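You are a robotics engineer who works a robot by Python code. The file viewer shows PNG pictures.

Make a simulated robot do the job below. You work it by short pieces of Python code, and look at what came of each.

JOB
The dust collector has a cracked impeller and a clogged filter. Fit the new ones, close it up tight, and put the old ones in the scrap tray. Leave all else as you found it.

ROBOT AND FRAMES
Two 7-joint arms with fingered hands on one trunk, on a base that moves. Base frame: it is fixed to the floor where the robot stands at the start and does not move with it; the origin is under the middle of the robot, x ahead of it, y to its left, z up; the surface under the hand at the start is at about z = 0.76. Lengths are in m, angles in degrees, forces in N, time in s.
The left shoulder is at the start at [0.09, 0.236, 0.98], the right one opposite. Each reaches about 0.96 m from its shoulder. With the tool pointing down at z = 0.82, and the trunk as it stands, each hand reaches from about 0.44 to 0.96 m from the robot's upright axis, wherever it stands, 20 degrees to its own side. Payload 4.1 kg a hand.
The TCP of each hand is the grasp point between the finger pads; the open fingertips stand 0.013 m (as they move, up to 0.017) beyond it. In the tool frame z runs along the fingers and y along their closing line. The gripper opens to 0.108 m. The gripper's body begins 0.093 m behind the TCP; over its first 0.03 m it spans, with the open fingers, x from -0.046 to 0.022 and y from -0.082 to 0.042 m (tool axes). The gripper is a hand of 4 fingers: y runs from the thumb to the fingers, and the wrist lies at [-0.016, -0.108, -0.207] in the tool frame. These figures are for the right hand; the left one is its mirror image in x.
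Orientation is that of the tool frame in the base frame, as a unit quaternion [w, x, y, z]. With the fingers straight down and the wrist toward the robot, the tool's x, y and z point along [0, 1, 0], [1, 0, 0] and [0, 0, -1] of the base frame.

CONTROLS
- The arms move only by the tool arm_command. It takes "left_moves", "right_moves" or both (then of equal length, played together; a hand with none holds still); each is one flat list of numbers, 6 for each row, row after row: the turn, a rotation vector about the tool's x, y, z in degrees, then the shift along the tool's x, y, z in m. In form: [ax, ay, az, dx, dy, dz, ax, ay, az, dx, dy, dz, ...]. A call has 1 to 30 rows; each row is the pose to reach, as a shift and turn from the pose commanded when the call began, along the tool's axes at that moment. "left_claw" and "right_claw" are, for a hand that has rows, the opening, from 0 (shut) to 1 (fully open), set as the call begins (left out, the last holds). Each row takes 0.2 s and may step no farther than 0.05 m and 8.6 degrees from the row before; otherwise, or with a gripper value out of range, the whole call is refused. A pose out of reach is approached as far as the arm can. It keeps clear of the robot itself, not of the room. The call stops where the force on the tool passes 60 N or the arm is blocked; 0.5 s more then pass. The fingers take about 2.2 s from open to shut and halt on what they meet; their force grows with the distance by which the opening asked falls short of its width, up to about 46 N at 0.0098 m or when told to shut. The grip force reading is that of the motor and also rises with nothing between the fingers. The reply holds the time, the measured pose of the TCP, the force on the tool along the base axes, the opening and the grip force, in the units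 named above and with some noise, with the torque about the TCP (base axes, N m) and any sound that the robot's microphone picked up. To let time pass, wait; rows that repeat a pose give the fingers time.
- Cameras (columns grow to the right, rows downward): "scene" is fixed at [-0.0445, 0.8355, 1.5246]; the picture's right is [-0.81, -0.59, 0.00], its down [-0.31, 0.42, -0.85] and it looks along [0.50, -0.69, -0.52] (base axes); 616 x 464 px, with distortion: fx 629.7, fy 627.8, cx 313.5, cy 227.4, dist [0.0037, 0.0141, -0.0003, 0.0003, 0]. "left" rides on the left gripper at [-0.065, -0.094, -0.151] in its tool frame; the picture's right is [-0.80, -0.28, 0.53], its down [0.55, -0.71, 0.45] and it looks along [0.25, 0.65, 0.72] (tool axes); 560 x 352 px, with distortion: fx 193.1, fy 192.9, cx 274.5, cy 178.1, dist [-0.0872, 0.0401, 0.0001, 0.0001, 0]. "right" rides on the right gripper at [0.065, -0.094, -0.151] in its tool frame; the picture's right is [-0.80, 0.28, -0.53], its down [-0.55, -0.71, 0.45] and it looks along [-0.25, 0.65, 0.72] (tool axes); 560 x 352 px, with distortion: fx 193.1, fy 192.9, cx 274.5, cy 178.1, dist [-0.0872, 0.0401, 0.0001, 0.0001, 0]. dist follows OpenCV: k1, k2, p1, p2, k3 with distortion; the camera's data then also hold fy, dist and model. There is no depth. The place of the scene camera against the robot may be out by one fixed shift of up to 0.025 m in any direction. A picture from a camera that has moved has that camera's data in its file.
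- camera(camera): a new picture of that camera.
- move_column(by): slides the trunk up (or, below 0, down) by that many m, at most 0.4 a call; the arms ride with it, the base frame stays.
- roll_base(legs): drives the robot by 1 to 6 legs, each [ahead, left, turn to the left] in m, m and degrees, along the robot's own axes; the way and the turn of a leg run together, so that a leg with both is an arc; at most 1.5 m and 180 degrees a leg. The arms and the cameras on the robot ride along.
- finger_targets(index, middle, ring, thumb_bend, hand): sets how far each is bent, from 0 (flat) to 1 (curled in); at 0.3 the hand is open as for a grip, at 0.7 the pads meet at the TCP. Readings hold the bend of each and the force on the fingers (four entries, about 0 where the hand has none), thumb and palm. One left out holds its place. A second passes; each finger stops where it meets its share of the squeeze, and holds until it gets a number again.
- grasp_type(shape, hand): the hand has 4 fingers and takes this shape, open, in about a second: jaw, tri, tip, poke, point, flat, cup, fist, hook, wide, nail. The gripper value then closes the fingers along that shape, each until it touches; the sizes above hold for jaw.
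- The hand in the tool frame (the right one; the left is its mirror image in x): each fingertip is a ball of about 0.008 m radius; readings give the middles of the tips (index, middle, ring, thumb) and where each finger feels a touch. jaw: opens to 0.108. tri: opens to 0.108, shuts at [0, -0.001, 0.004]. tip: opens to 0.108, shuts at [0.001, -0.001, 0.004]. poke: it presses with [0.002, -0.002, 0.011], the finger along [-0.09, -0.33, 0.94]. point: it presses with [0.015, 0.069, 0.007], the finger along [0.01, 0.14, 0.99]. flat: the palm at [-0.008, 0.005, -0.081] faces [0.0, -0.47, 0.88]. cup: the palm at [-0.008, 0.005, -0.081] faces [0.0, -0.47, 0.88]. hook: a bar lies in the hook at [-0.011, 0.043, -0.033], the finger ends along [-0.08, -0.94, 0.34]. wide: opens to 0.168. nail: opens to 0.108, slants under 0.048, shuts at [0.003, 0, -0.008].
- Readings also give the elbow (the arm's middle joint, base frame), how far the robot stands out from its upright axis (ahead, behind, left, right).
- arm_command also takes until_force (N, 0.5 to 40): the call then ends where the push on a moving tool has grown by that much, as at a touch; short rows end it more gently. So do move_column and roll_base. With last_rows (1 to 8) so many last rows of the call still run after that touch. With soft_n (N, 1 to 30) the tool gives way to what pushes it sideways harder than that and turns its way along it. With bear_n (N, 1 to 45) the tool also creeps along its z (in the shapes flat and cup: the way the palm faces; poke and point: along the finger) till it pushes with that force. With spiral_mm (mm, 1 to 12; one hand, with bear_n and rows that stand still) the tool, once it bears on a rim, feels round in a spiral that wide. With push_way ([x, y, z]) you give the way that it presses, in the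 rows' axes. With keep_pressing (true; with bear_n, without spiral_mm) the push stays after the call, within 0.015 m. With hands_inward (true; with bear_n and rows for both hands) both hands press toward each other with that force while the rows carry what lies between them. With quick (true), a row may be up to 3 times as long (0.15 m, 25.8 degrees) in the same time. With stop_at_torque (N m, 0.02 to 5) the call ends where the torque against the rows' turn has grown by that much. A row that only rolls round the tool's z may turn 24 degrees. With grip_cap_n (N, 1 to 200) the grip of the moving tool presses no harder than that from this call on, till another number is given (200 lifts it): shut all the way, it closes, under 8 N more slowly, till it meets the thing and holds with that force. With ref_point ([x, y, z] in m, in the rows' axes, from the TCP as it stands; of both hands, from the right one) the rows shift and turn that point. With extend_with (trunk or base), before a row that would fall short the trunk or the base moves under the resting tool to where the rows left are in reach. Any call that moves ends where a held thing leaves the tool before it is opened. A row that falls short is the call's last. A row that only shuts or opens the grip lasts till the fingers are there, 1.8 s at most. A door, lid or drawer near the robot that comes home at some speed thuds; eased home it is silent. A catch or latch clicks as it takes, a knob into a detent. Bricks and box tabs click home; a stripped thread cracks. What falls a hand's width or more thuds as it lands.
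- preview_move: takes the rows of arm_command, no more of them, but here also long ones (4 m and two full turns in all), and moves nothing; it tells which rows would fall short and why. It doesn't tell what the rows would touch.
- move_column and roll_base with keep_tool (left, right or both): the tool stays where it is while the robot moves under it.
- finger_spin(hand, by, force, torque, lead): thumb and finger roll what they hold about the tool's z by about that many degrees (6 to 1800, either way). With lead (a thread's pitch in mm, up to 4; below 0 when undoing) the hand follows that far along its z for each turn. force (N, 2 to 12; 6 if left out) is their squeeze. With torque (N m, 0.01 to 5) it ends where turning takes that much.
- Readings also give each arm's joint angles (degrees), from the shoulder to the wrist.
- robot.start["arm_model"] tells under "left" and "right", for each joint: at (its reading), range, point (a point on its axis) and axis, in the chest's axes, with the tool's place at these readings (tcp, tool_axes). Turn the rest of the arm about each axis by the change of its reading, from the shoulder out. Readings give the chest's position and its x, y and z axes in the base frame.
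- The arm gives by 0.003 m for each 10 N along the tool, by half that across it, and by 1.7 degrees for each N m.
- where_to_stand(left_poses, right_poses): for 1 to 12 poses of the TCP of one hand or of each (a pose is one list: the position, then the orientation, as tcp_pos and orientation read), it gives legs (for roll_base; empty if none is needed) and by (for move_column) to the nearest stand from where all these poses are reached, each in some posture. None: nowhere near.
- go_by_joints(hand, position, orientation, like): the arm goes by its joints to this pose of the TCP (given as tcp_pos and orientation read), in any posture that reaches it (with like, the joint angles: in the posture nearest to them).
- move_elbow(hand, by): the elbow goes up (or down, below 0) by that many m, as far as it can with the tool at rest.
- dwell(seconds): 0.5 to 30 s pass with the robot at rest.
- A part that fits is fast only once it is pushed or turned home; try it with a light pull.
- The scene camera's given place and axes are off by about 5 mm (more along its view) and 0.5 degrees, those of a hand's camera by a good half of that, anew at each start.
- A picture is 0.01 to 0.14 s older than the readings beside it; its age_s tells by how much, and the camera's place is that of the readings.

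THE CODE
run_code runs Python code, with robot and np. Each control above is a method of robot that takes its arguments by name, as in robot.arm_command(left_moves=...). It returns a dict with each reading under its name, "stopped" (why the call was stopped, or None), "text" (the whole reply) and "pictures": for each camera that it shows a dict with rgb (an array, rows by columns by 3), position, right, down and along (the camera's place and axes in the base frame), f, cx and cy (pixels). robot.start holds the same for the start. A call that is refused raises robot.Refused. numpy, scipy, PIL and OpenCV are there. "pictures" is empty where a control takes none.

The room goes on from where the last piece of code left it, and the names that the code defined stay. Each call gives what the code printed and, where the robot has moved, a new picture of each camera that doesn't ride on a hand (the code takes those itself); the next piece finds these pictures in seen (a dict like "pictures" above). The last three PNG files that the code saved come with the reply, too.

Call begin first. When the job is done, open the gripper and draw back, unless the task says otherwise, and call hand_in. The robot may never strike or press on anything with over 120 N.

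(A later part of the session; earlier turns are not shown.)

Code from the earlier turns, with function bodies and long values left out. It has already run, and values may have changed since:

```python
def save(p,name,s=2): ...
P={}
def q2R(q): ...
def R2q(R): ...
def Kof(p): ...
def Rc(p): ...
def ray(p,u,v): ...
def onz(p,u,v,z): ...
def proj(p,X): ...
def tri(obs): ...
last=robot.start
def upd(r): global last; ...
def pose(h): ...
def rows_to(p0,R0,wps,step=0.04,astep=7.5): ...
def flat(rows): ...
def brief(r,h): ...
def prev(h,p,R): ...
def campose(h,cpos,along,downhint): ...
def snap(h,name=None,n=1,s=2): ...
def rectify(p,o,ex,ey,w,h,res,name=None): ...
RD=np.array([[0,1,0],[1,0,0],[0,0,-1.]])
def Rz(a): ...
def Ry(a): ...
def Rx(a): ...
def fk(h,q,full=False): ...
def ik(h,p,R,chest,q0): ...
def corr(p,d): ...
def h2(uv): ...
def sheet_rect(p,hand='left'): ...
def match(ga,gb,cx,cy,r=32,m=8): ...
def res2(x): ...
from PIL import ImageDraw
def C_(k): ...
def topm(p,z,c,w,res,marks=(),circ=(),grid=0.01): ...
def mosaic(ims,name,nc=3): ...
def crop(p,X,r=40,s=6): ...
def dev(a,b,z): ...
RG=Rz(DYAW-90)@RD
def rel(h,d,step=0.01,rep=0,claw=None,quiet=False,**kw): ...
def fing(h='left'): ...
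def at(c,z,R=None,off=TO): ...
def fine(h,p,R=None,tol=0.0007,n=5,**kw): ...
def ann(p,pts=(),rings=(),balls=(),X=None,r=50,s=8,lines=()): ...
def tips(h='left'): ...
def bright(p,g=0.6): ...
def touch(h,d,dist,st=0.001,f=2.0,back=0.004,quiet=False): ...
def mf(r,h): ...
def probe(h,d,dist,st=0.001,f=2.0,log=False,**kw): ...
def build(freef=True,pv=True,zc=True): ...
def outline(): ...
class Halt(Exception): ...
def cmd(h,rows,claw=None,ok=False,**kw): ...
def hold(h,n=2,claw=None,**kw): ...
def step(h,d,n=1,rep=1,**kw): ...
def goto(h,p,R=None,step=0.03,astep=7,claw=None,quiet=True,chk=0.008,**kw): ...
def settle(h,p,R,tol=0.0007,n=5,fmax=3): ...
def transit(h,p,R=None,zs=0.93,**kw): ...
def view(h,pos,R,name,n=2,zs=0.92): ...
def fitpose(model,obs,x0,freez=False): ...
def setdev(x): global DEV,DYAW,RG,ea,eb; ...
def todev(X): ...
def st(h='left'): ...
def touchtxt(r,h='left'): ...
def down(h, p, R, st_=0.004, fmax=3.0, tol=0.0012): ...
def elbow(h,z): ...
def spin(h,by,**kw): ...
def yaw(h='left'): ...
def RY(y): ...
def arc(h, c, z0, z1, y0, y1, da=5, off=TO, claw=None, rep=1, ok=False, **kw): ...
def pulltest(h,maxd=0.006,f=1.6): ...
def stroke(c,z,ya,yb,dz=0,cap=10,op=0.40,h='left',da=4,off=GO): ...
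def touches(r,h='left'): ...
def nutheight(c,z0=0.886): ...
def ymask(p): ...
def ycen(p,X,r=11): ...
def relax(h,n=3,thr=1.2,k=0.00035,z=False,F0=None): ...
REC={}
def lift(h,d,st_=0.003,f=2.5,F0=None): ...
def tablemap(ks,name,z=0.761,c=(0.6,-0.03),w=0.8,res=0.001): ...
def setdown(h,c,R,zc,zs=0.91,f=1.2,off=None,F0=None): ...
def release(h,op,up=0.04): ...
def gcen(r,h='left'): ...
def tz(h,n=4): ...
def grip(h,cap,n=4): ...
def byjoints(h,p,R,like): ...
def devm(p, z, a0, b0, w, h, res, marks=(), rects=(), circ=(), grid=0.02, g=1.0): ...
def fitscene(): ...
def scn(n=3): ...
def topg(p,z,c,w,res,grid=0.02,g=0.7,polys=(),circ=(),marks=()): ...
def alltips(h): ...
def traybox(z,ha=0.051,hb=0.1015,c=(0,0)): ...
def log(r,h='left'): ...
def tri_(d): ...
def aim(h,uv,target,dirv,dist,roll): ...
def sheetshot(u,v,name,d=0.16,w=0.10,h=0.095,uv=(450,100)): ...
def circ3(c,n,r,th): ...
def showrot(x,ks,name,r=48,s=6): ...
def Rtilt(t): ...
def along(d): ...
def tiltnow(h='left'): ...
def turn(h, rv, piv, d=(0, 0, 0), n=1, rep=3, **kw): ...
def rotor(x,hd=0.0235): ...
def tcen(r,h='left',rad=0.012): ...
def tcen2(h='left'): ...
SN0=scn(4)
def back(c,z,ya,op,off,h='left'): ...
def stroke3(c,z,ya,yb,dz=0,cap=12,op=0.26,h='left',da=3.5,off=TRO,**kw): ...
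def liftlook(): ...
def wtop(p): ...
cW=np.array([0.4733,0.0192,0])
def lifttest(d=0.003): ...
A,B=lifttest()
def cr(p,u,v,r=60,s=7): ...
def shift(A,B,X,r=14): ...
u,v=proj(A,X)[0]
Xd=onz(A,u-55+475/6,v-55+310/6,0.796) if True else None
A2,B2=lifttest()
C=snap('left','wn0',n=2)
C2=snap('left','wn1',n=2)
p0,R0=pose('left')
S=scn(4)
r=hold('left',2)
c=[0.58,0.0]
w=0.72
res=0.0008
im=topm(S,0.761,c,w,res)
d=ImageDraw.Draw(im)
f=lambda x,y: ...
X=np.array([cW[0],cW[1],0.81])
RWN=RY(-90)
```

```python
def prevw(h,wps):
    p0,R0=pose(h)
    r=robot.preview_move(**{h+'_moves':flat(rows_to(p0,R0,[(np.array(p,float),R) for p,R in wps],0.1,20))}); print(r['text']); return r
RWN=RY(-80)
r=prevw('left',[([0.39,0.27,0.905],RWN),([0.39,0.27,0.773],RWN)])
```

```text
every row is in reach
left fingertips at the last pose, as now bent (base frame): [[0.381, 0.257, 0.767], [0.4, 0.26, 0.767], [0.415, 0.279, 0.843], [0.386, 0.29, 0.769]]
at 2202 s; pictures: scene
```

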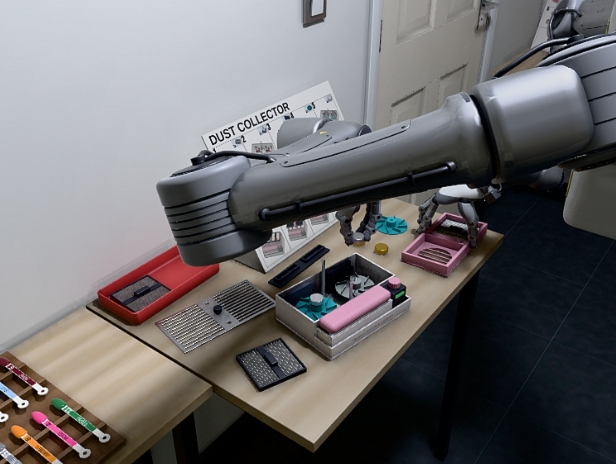

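```python
goto('left',[0.39,0.27,0.905],RWN,step=0.02,astep=5)
print(last['left_elbow'],last['left_joint angles'])
goto('left',[0.39,0.27,0.80],RWN,step=0.015)
fine('left',[0.39,0.27,0.780],RWN,tol=0.001)
probe('left',[0,0,-1],0.012,f=1.0,log=True)
r=hold('left',2);log(r);touchtxt(r)
q=snap('left','wn3',n=2)
```

```text
[0.1898, 0.6079, 1.2789] [37.4, 86.6, -73.3, 138.0, 76.2, -30.2, -24.7]
left at [0.3903 0.2706 0.7804] err mm [0.3 0.6 0.4] F [0.3, 1.1, -0.4] elbow [0.2048, 0.5863, 1.1931]
   [0.3903, 0.2707, 0.7804] [ 0.2  0.2 -0.1] [0.0, 0.01, -0.02] [9.2, 2.1, 0.0, 0.1, 10.6, 0.0]
   [0.3905, 0.2703, 0.779] [ 0.2 -0.2  0.3] [0.0, 0.0, -0.01] [9.1, 2.2, 0.0, 0.1, 10.6, 0.1]
   [0.3906, 0.2692, 0.7765] [ 0.1 -0.1  0.1] [0.0, -0.01, 0.02] [9.4, 2.3, 0.0, 0.0, 11.1, 0.0]
   [0.3911, 0.2699, 0.7773] [ 0. -0.  0.] [-0.03, 0.01, -0.01] [9.4, 2.3, 0.1, 0.1, 11.0, 0.1]
   [0.3901, 0.2696, 0.7753] [ 0.7 -0.3  0.1] [-0.01, 0.02, 0.0] [9.4, 2.3, 0.0, 0.1, 11.0, 0.1]
   [0.3906, 0.2702, 0.776] [0.2 0.2 0. ] [-0.01, -0.02, -0.01] [9.4, 2.3, 0.0, 0.1, 11.0, 0.0]
   [0.3908, 0.2691, 0.7737] [ 0.5 -0.1  0.2] [-0.02, 0.02, -0.04] [9.4, 2.3, 0.0, 0.1, 11.0, 0.0]
   [0.3911, 0.2696, 0.7733] [-0.1 -0.1  1.8] [-0.02, 0.01, -0.05] [11.7, 2.2, 0.0, 0.0, 11.1, 0.0]
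probe [0.3911 0.2696 0.7733] F [-0.1 -0.1  1.8] T [-0.02, 0.01, -0.05] ff [11.7, 2.2, 0.0, 0.0, 11.1, 0.0] None
yaw -79.8 tcp [0.3912 0.2696 0.7733] mid [0.3863 0.2721 0.7694] mid_t [-4.4 -3.3  4. ] w 0.0132 ff [11.6, 2.3, 0.0] 11.1 F [-0.7 -0.1  2. ] T [-0.04, 0.05, -0.04]
left_touch: [[-0.0085, 0.0089, 0.0064], [0.006, 0.007, 0.0047], -, [-0.0003, -0.0136, 0.0034]]
at 2226 s; pictures: scene, wn3.png
```

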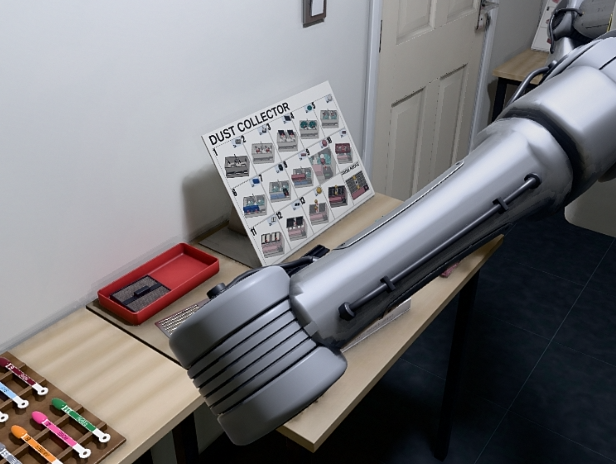

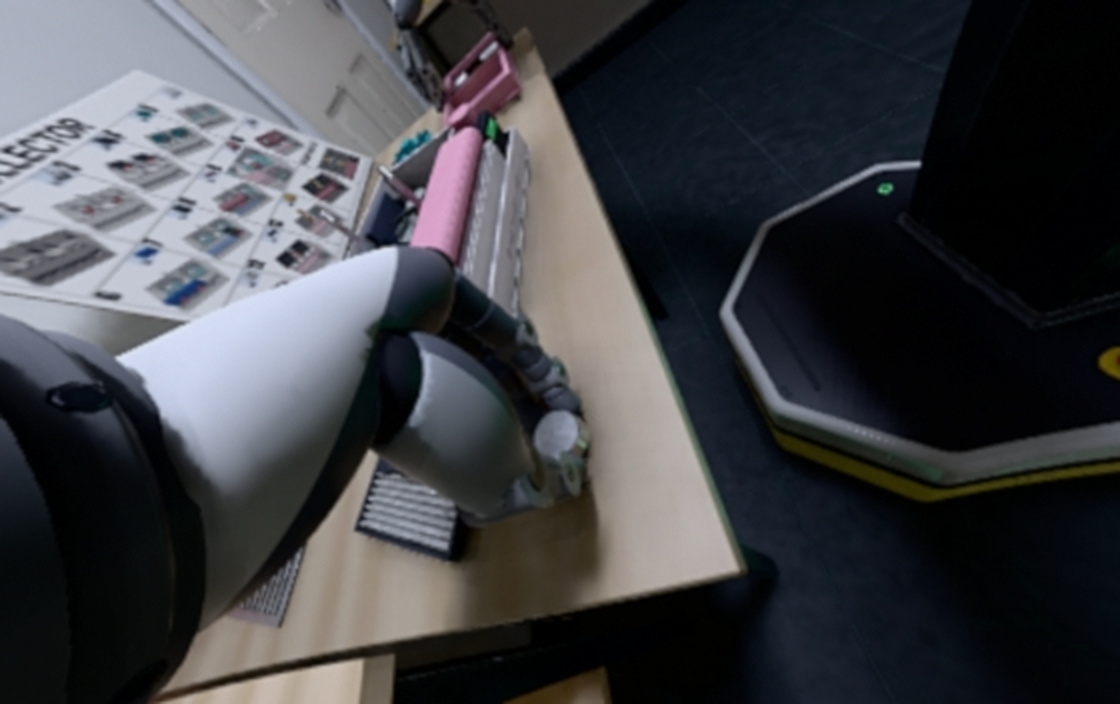

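```python
REC['wnut_put']=pose('left')
step('left',[0,0,0.0005],1,1,ok=True)
hold('left',3,0.26,ok=True)
q=snap('left','wn4',n=2)
p0=pose('left')[0]
for i in range(3):
    r=goto('left',p0+[0,0,0.03],step=0.006,ok=True)
    if not r['stopped']: break
q=snap('left','wn5',n=2)
goto('left',[0.40,0.25,0.905],RWN,step=0.02)
goto('left',[0.50,0.06,0.905],RY(-85),step=0.025)
elbow('left',1.18)
S=scn(4);P['SW7']=S;P['SW7']['h']='scene'
X=np.array([0.388,0.272,0.765])
mosaic([crop(bright(C_('wn3'),0.8),X,32,9),crop(bright(C_('wn4'),0.8),X,32,9),crop(S,X,32,9)],'m.png')
```

```text
elbow [0.3557, 0.4774, 1.1697] [52.2, 51.5, -73.4, 121.9, 67.0, -46.1, -6.2]
at 2236 s; pictures: scene, wn4.png, wn5.png, m.png
```

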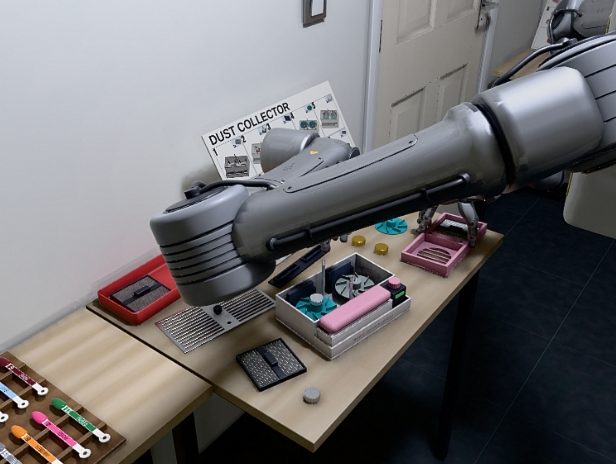

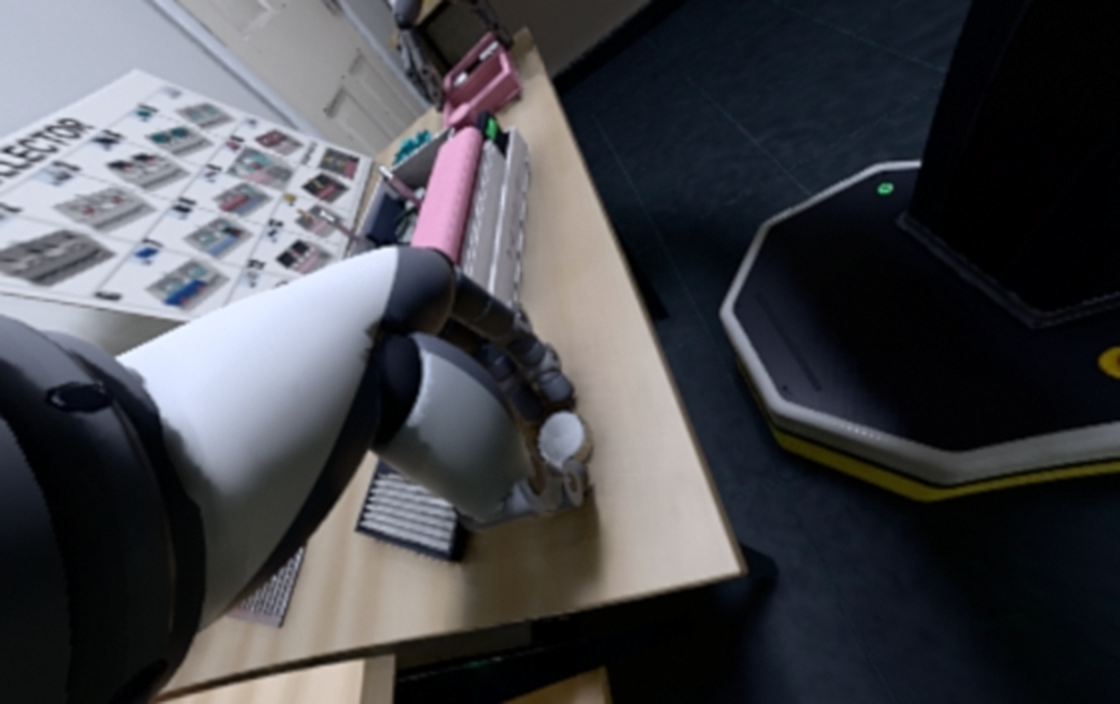

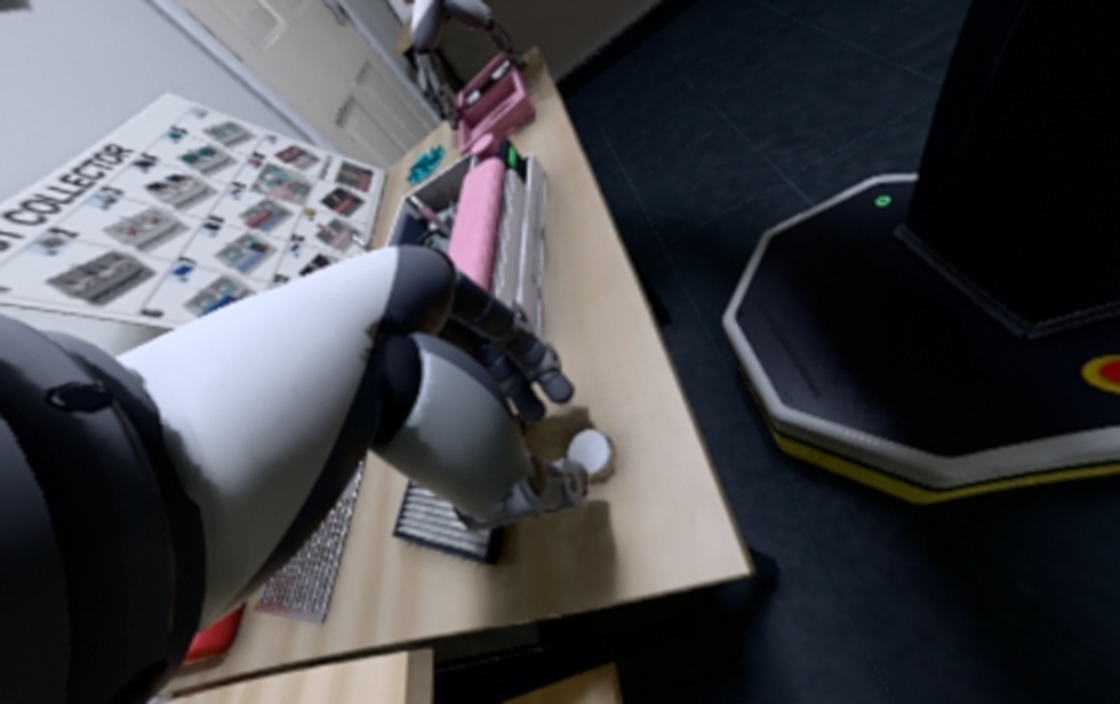

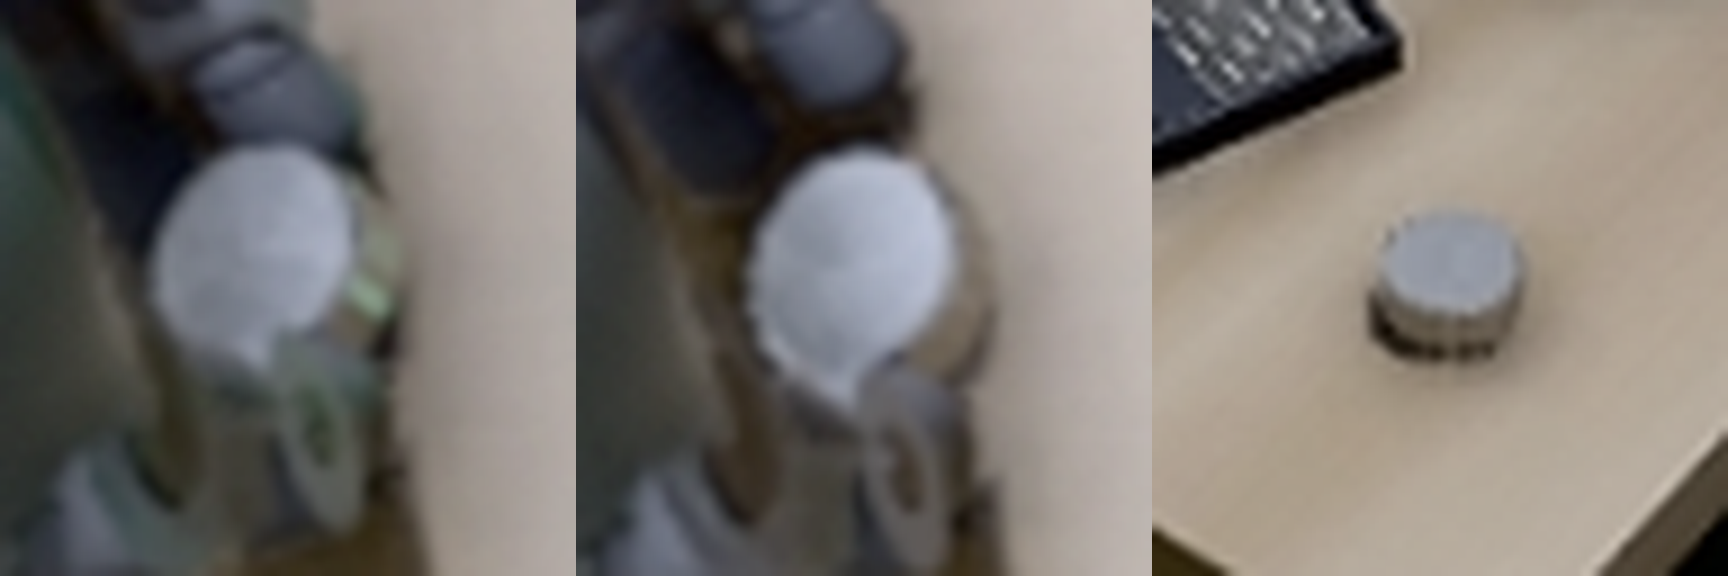

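```python
p=view('left',[0.535,0.065,0.885],Rz(-75)@Ry(-3)@RD,'b1',n=4,zs=0.9)
p=view('left',[0.555,0.03,0.875],Rz(-40)@Ry(12)@RD,'b2',n=4,zs=0.885)
p=view('left',[0.545,0.035,0.92],Rz(-100)@Ry(10)@RD,'b3',n=4,zs=0.92)
X=np.array([cW[0],cW[1],0.803])
mosaic([crop(bright(C_(k),0.8),X,26,12) for k in ['b1','b2','b3']]+[crop(bright(P['SW7'],0.8),X,20,15)],'m.png')
```

```text
at 2246 s; pictures: scene, b2.png, b3.png, m.png
```

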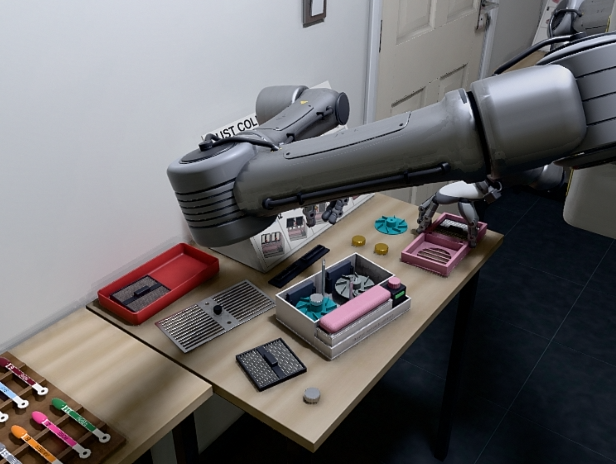

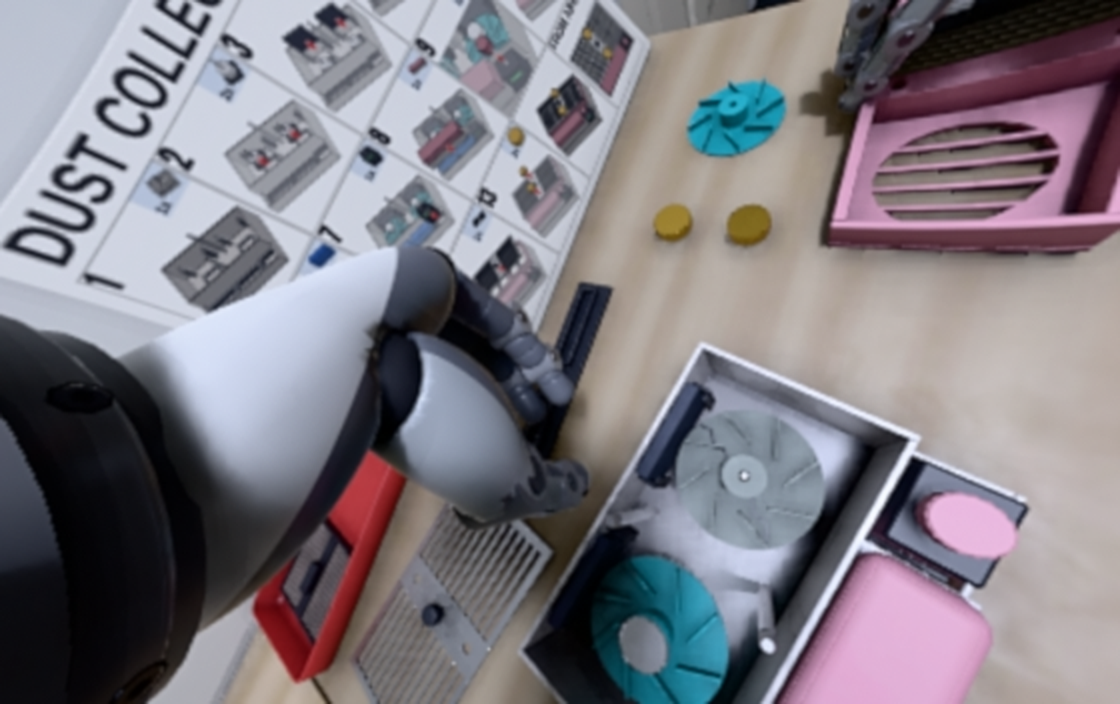

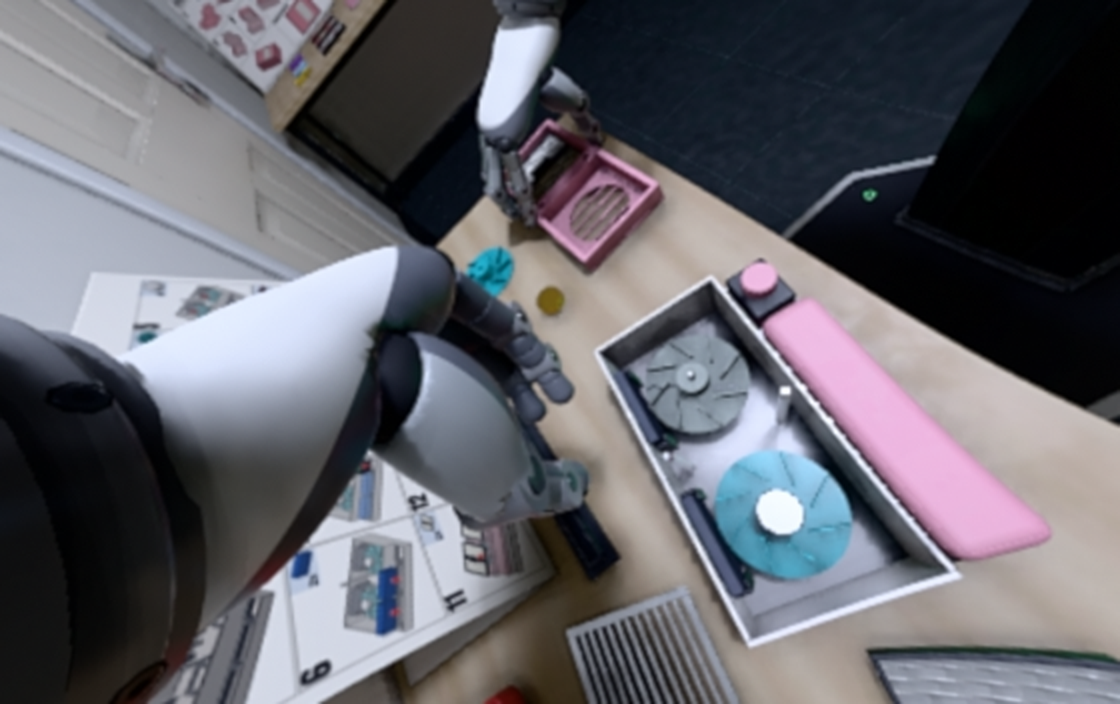

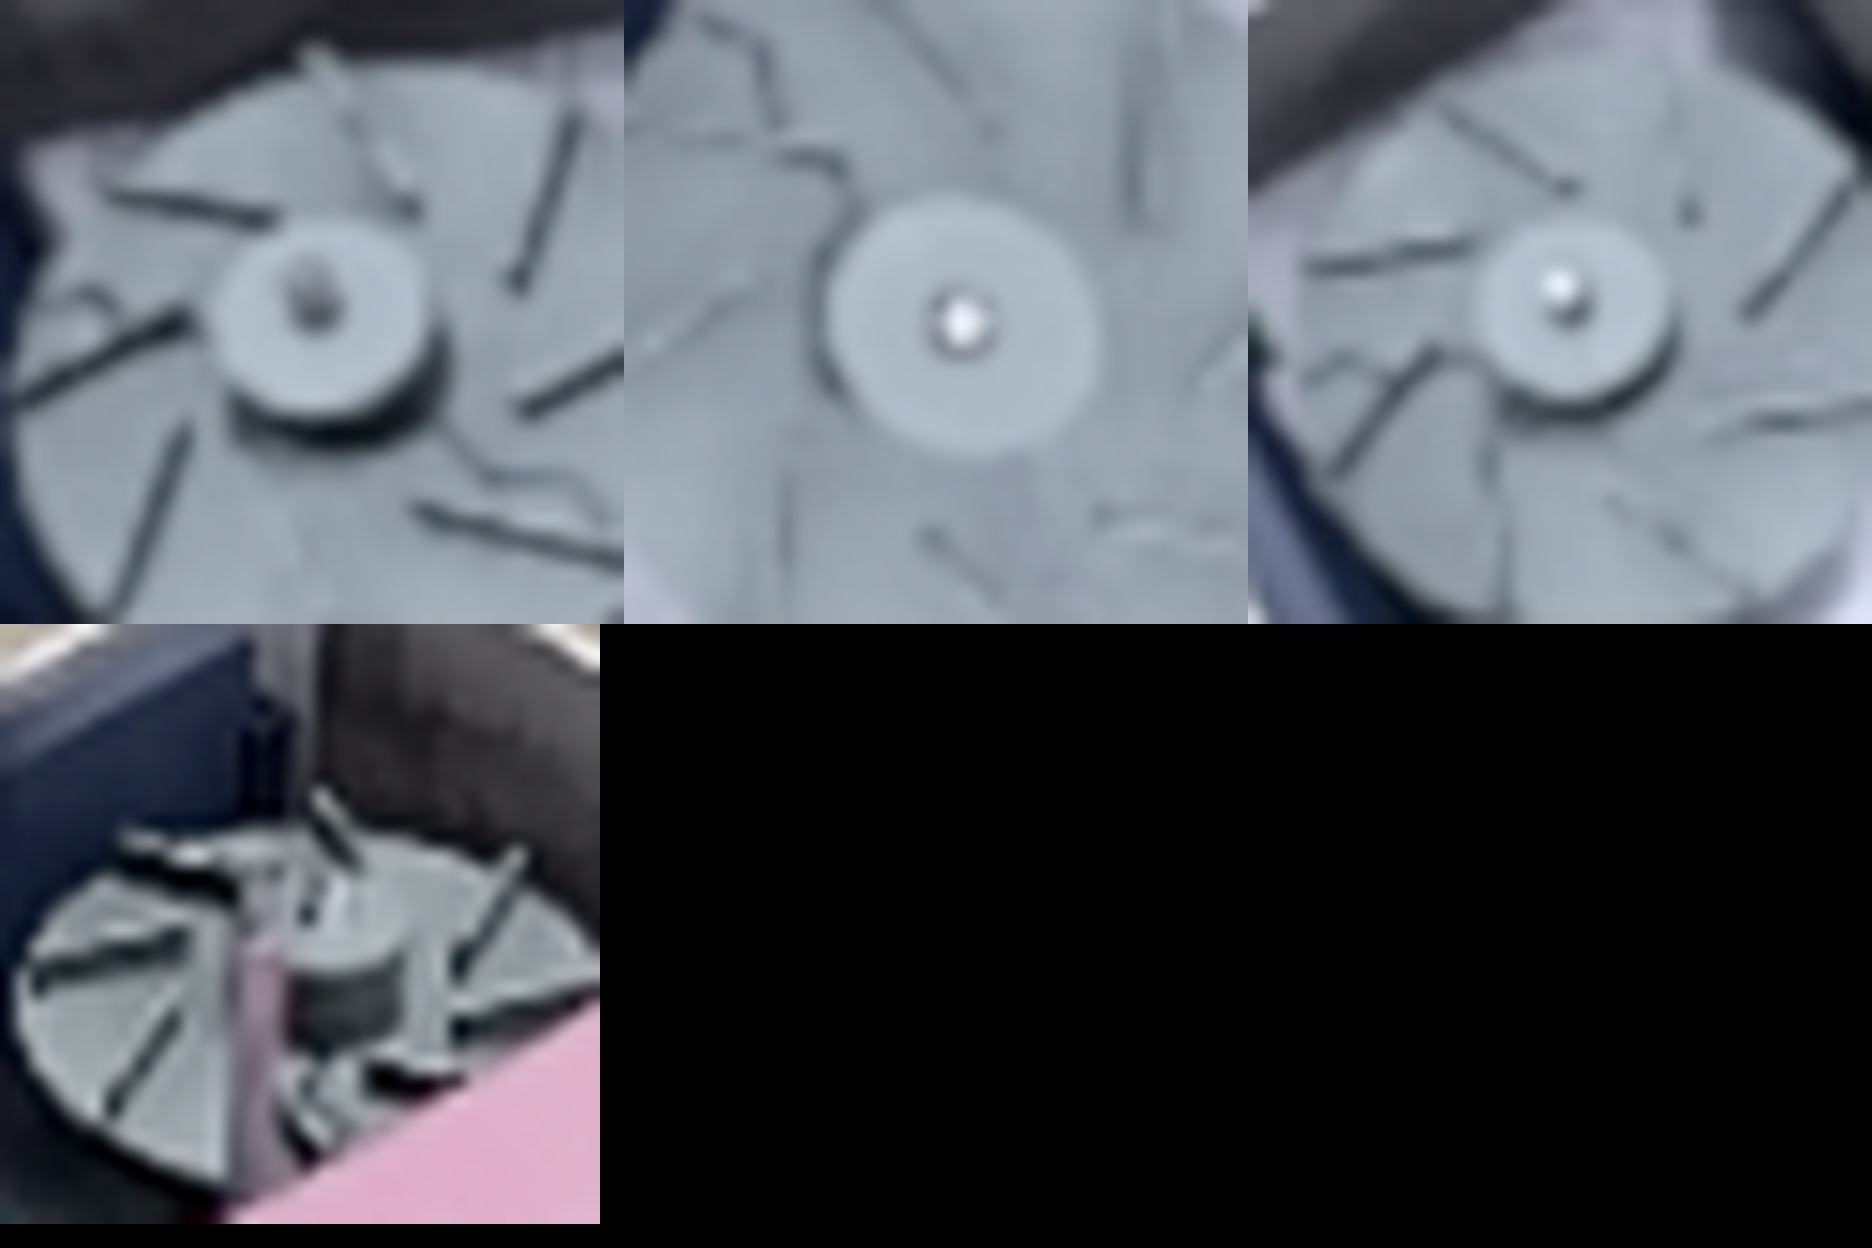

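```python
def uvc(k,X,r,s,x,y):
    q=C_(k) if P[k].get('h')!='scene' else P[k];u,v=proj(q,X)[0]
    return (q,int(u-r)+x/s-0.5,int(v-r)+y/s-0.5)
X=np.array([cW[0],cW[1],0.803])
print('hub',tri([uvc('b1',X,26,12,318,317),uvc('b2',X,26,12,338,325),uvc('b3',X,26,12,324,310),uvc('SW7',X,20,15,333,923-624)]))
print('hub noscene',tri([uvc('b1',X,26,12,318,317),uvc('b2',X,26,12,338,325),uvc('b3',X,26,12,324,310)]))
print('shaft',tri([uvc('b1',X,26,12,305,283),uvc('b2',X,26,12,338,323),uvc('b3',X,26,12,311,287),uvc('SW7',X,20,15,328,880-624)]))
ims=[topm(bright(C_(k),0.8),z,[0.473,0.019],0.09,0.00015,marks=[cW],circ=[(cW,0.011),(cW,0.019),(cW,0.038)]) for z in (0.7925,0.806) for k in ('b1','b2','b3')]
mosaic(ims,'m.png')
```

```text
hub (array([0.472 , 0.0189, 0.8054]), [0.0012662896319304848, 0.00042034981462915865, 6.366031649236457e-05, 0.0010584792773922162])
hub noscene (array([0.4723, 0.0193, 0.8064]), [0.0008967940587209594, 0.0006139216881902032, 0.0002891597644414617])
shaft (array([0.4719, 0.0187, 0.8123]), [0.0007376490538380105, 0.0005536587366199451, 0.0007122973991335804, 0.00032829620539244616])
at 2246 s; pictures: m.png
```

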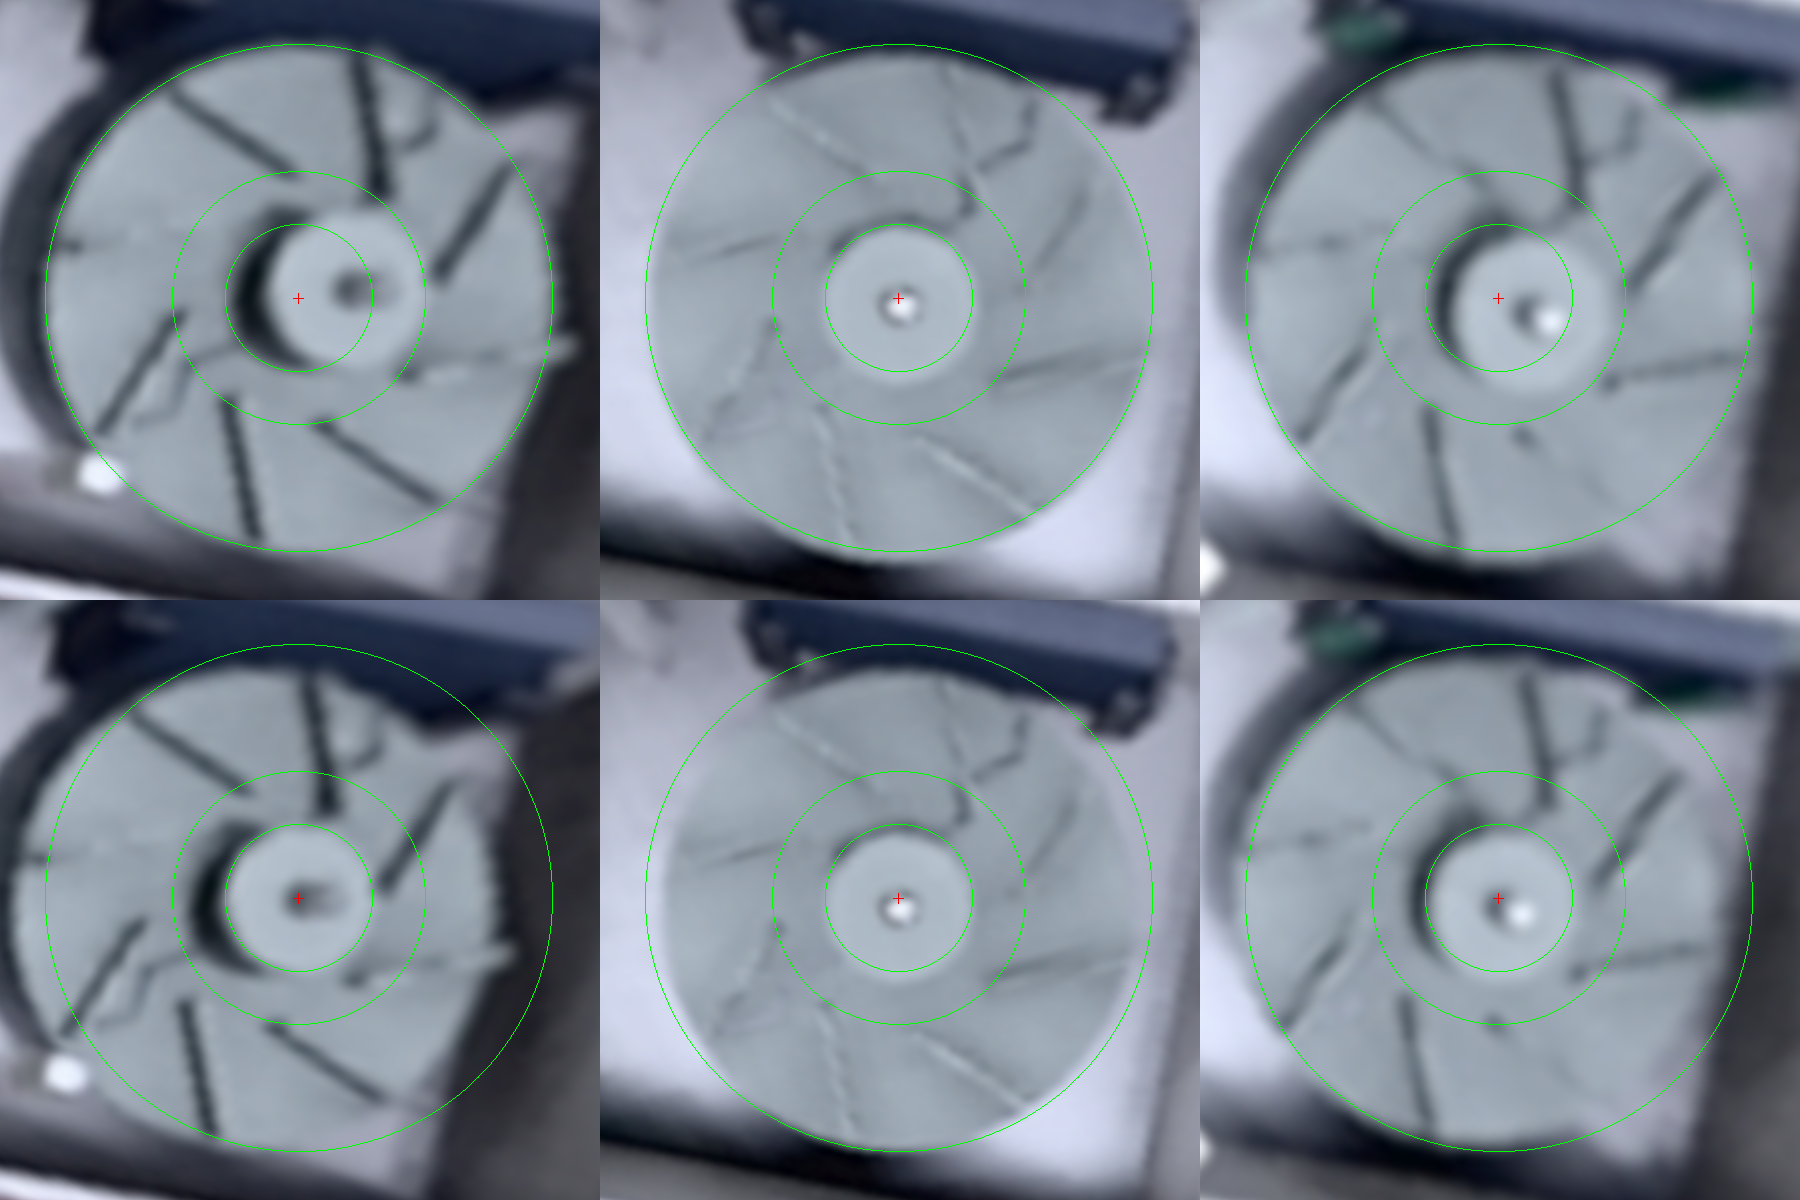

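```python
Ra=RY(-60)
r=prevw('left',[([0.56,-0.10,0.92],RY(-80)),([0.60,-0.19,0.90],RY(-70)),([0.58,-0.22,0.86],RY(-80)),([0.556,-0.262,0.78],RY(-90))])
S=scn(4)
im=topm(S,0.765,[0.556,-0.262],0.12,0.0002,marks=[[0.556,-0.262]],circ=[([0.556,-0.262],0.038)])
im2=topm(C_('b2'),0.765,[0.556,-0.262],0.12,0.0002,marks=[[0.556,-0.262]],circ=[([0.556,-0.262],0.038)])
mosaic([im,im2],'m.png')
print(last['right_elbow'],last['right_finger forces'],last['right_grip_width'])
```

```text
every row is in reach
left fingertips at the last pose, as now bent (base frame): [[0.547, -0.284, 0.775], [0.565, -0.284, 0.775], [0.583, -0.254, 0.84], [0.557, -0.239, 0.777]]
[0.3071, -0.5353, 1.2007] [6.9, 8.7, 4.5, 0.0, 18.7, 0.1] 0.1007
at 2246 s; pictures: scene, m.png
```

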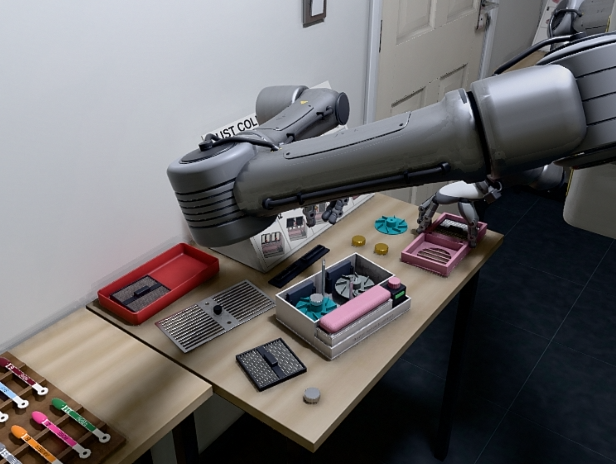

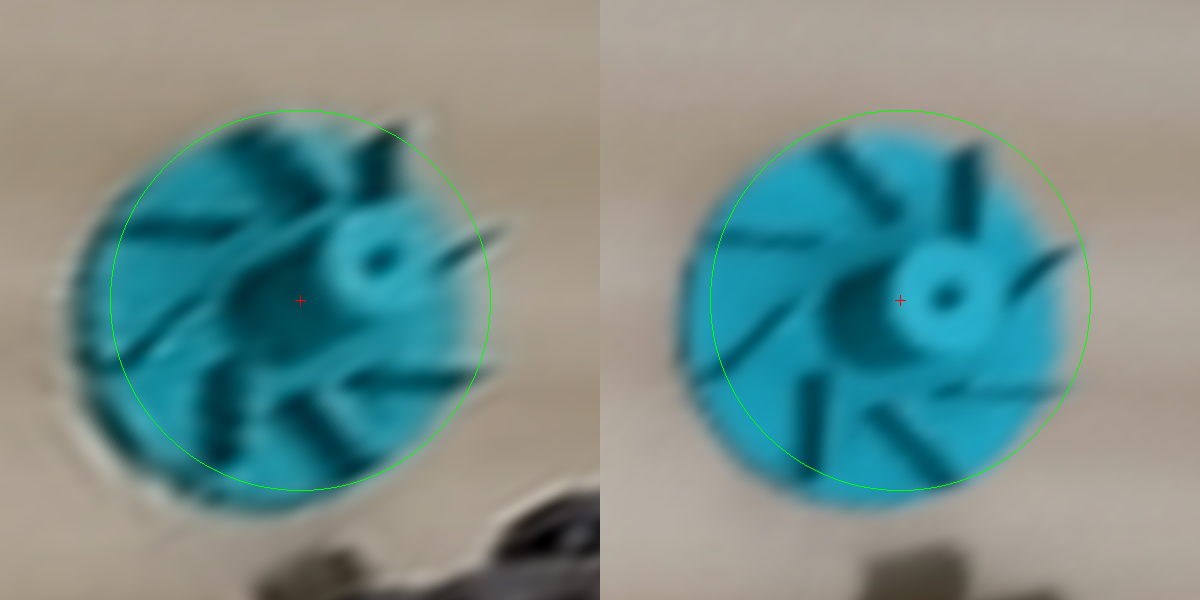

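```python
camT=np.array([-0.065,-0.094,-0.151])
V=[('ni1',[0.59,-0.17,0.86],Rz(-75)@RD),('ni2',[0.605,-0.235,0.85],Rz(-65)@Ry(8)@RD),('ni3',[0.59,-0.27,0.85],Rz(-95)@Ry(10)@RD)]
for n,p,R in V: print(n,np.array(p)+R@camT)
transit('left',[0.57,-0.10,0.92],RY(-80),zs=0.92)
for n,p,R in V:
    view('left',p,R,n,n=3,zs=0.86);print(last['left_elbow'],last['left_joint angles'],last['left_wrist_force'])
cI=np.array([0.552,-0.256,0])
ims=[topm(bright(C_(k),0.8),z,cI,0.09,0.00015,marks=[cI],circ=[(cI,0.011),(cI,0.019),(cI,0.038)]) for z in (0.764,0.777) for k in ('ni1','ni2','ni3')]
mosaic(ims,'m.png')
```

```text
ni1 [ 0.5029 -0.096   1.011 ]
ni2 [ 0.5156 -0.1972  1.0126]
ni3 [ 0.531  -0.1982  1.015 ]
[0.4156, 0.2411, 1.0947] [57.3, 13.4, -71.5, 84.1, 55.1, -50.2, 4.1] [0.5, 0.1, -0.6]
[0.4123, 0.1422, 1.1175] [63.2, -0.8, -72.2, 64.8, 53.1, -55.2, 12.7] [0.4, -0.4, 0.1]
[0.4096, 0.0595, 1.1806] [76.9, -9.8, -81.9, 44.5, 91.8, -51.1, -31.9] [0.4, 0.0, -0.3]
at 2257 s; pictures: scene, ni2.png, ni3.png, m.png
```

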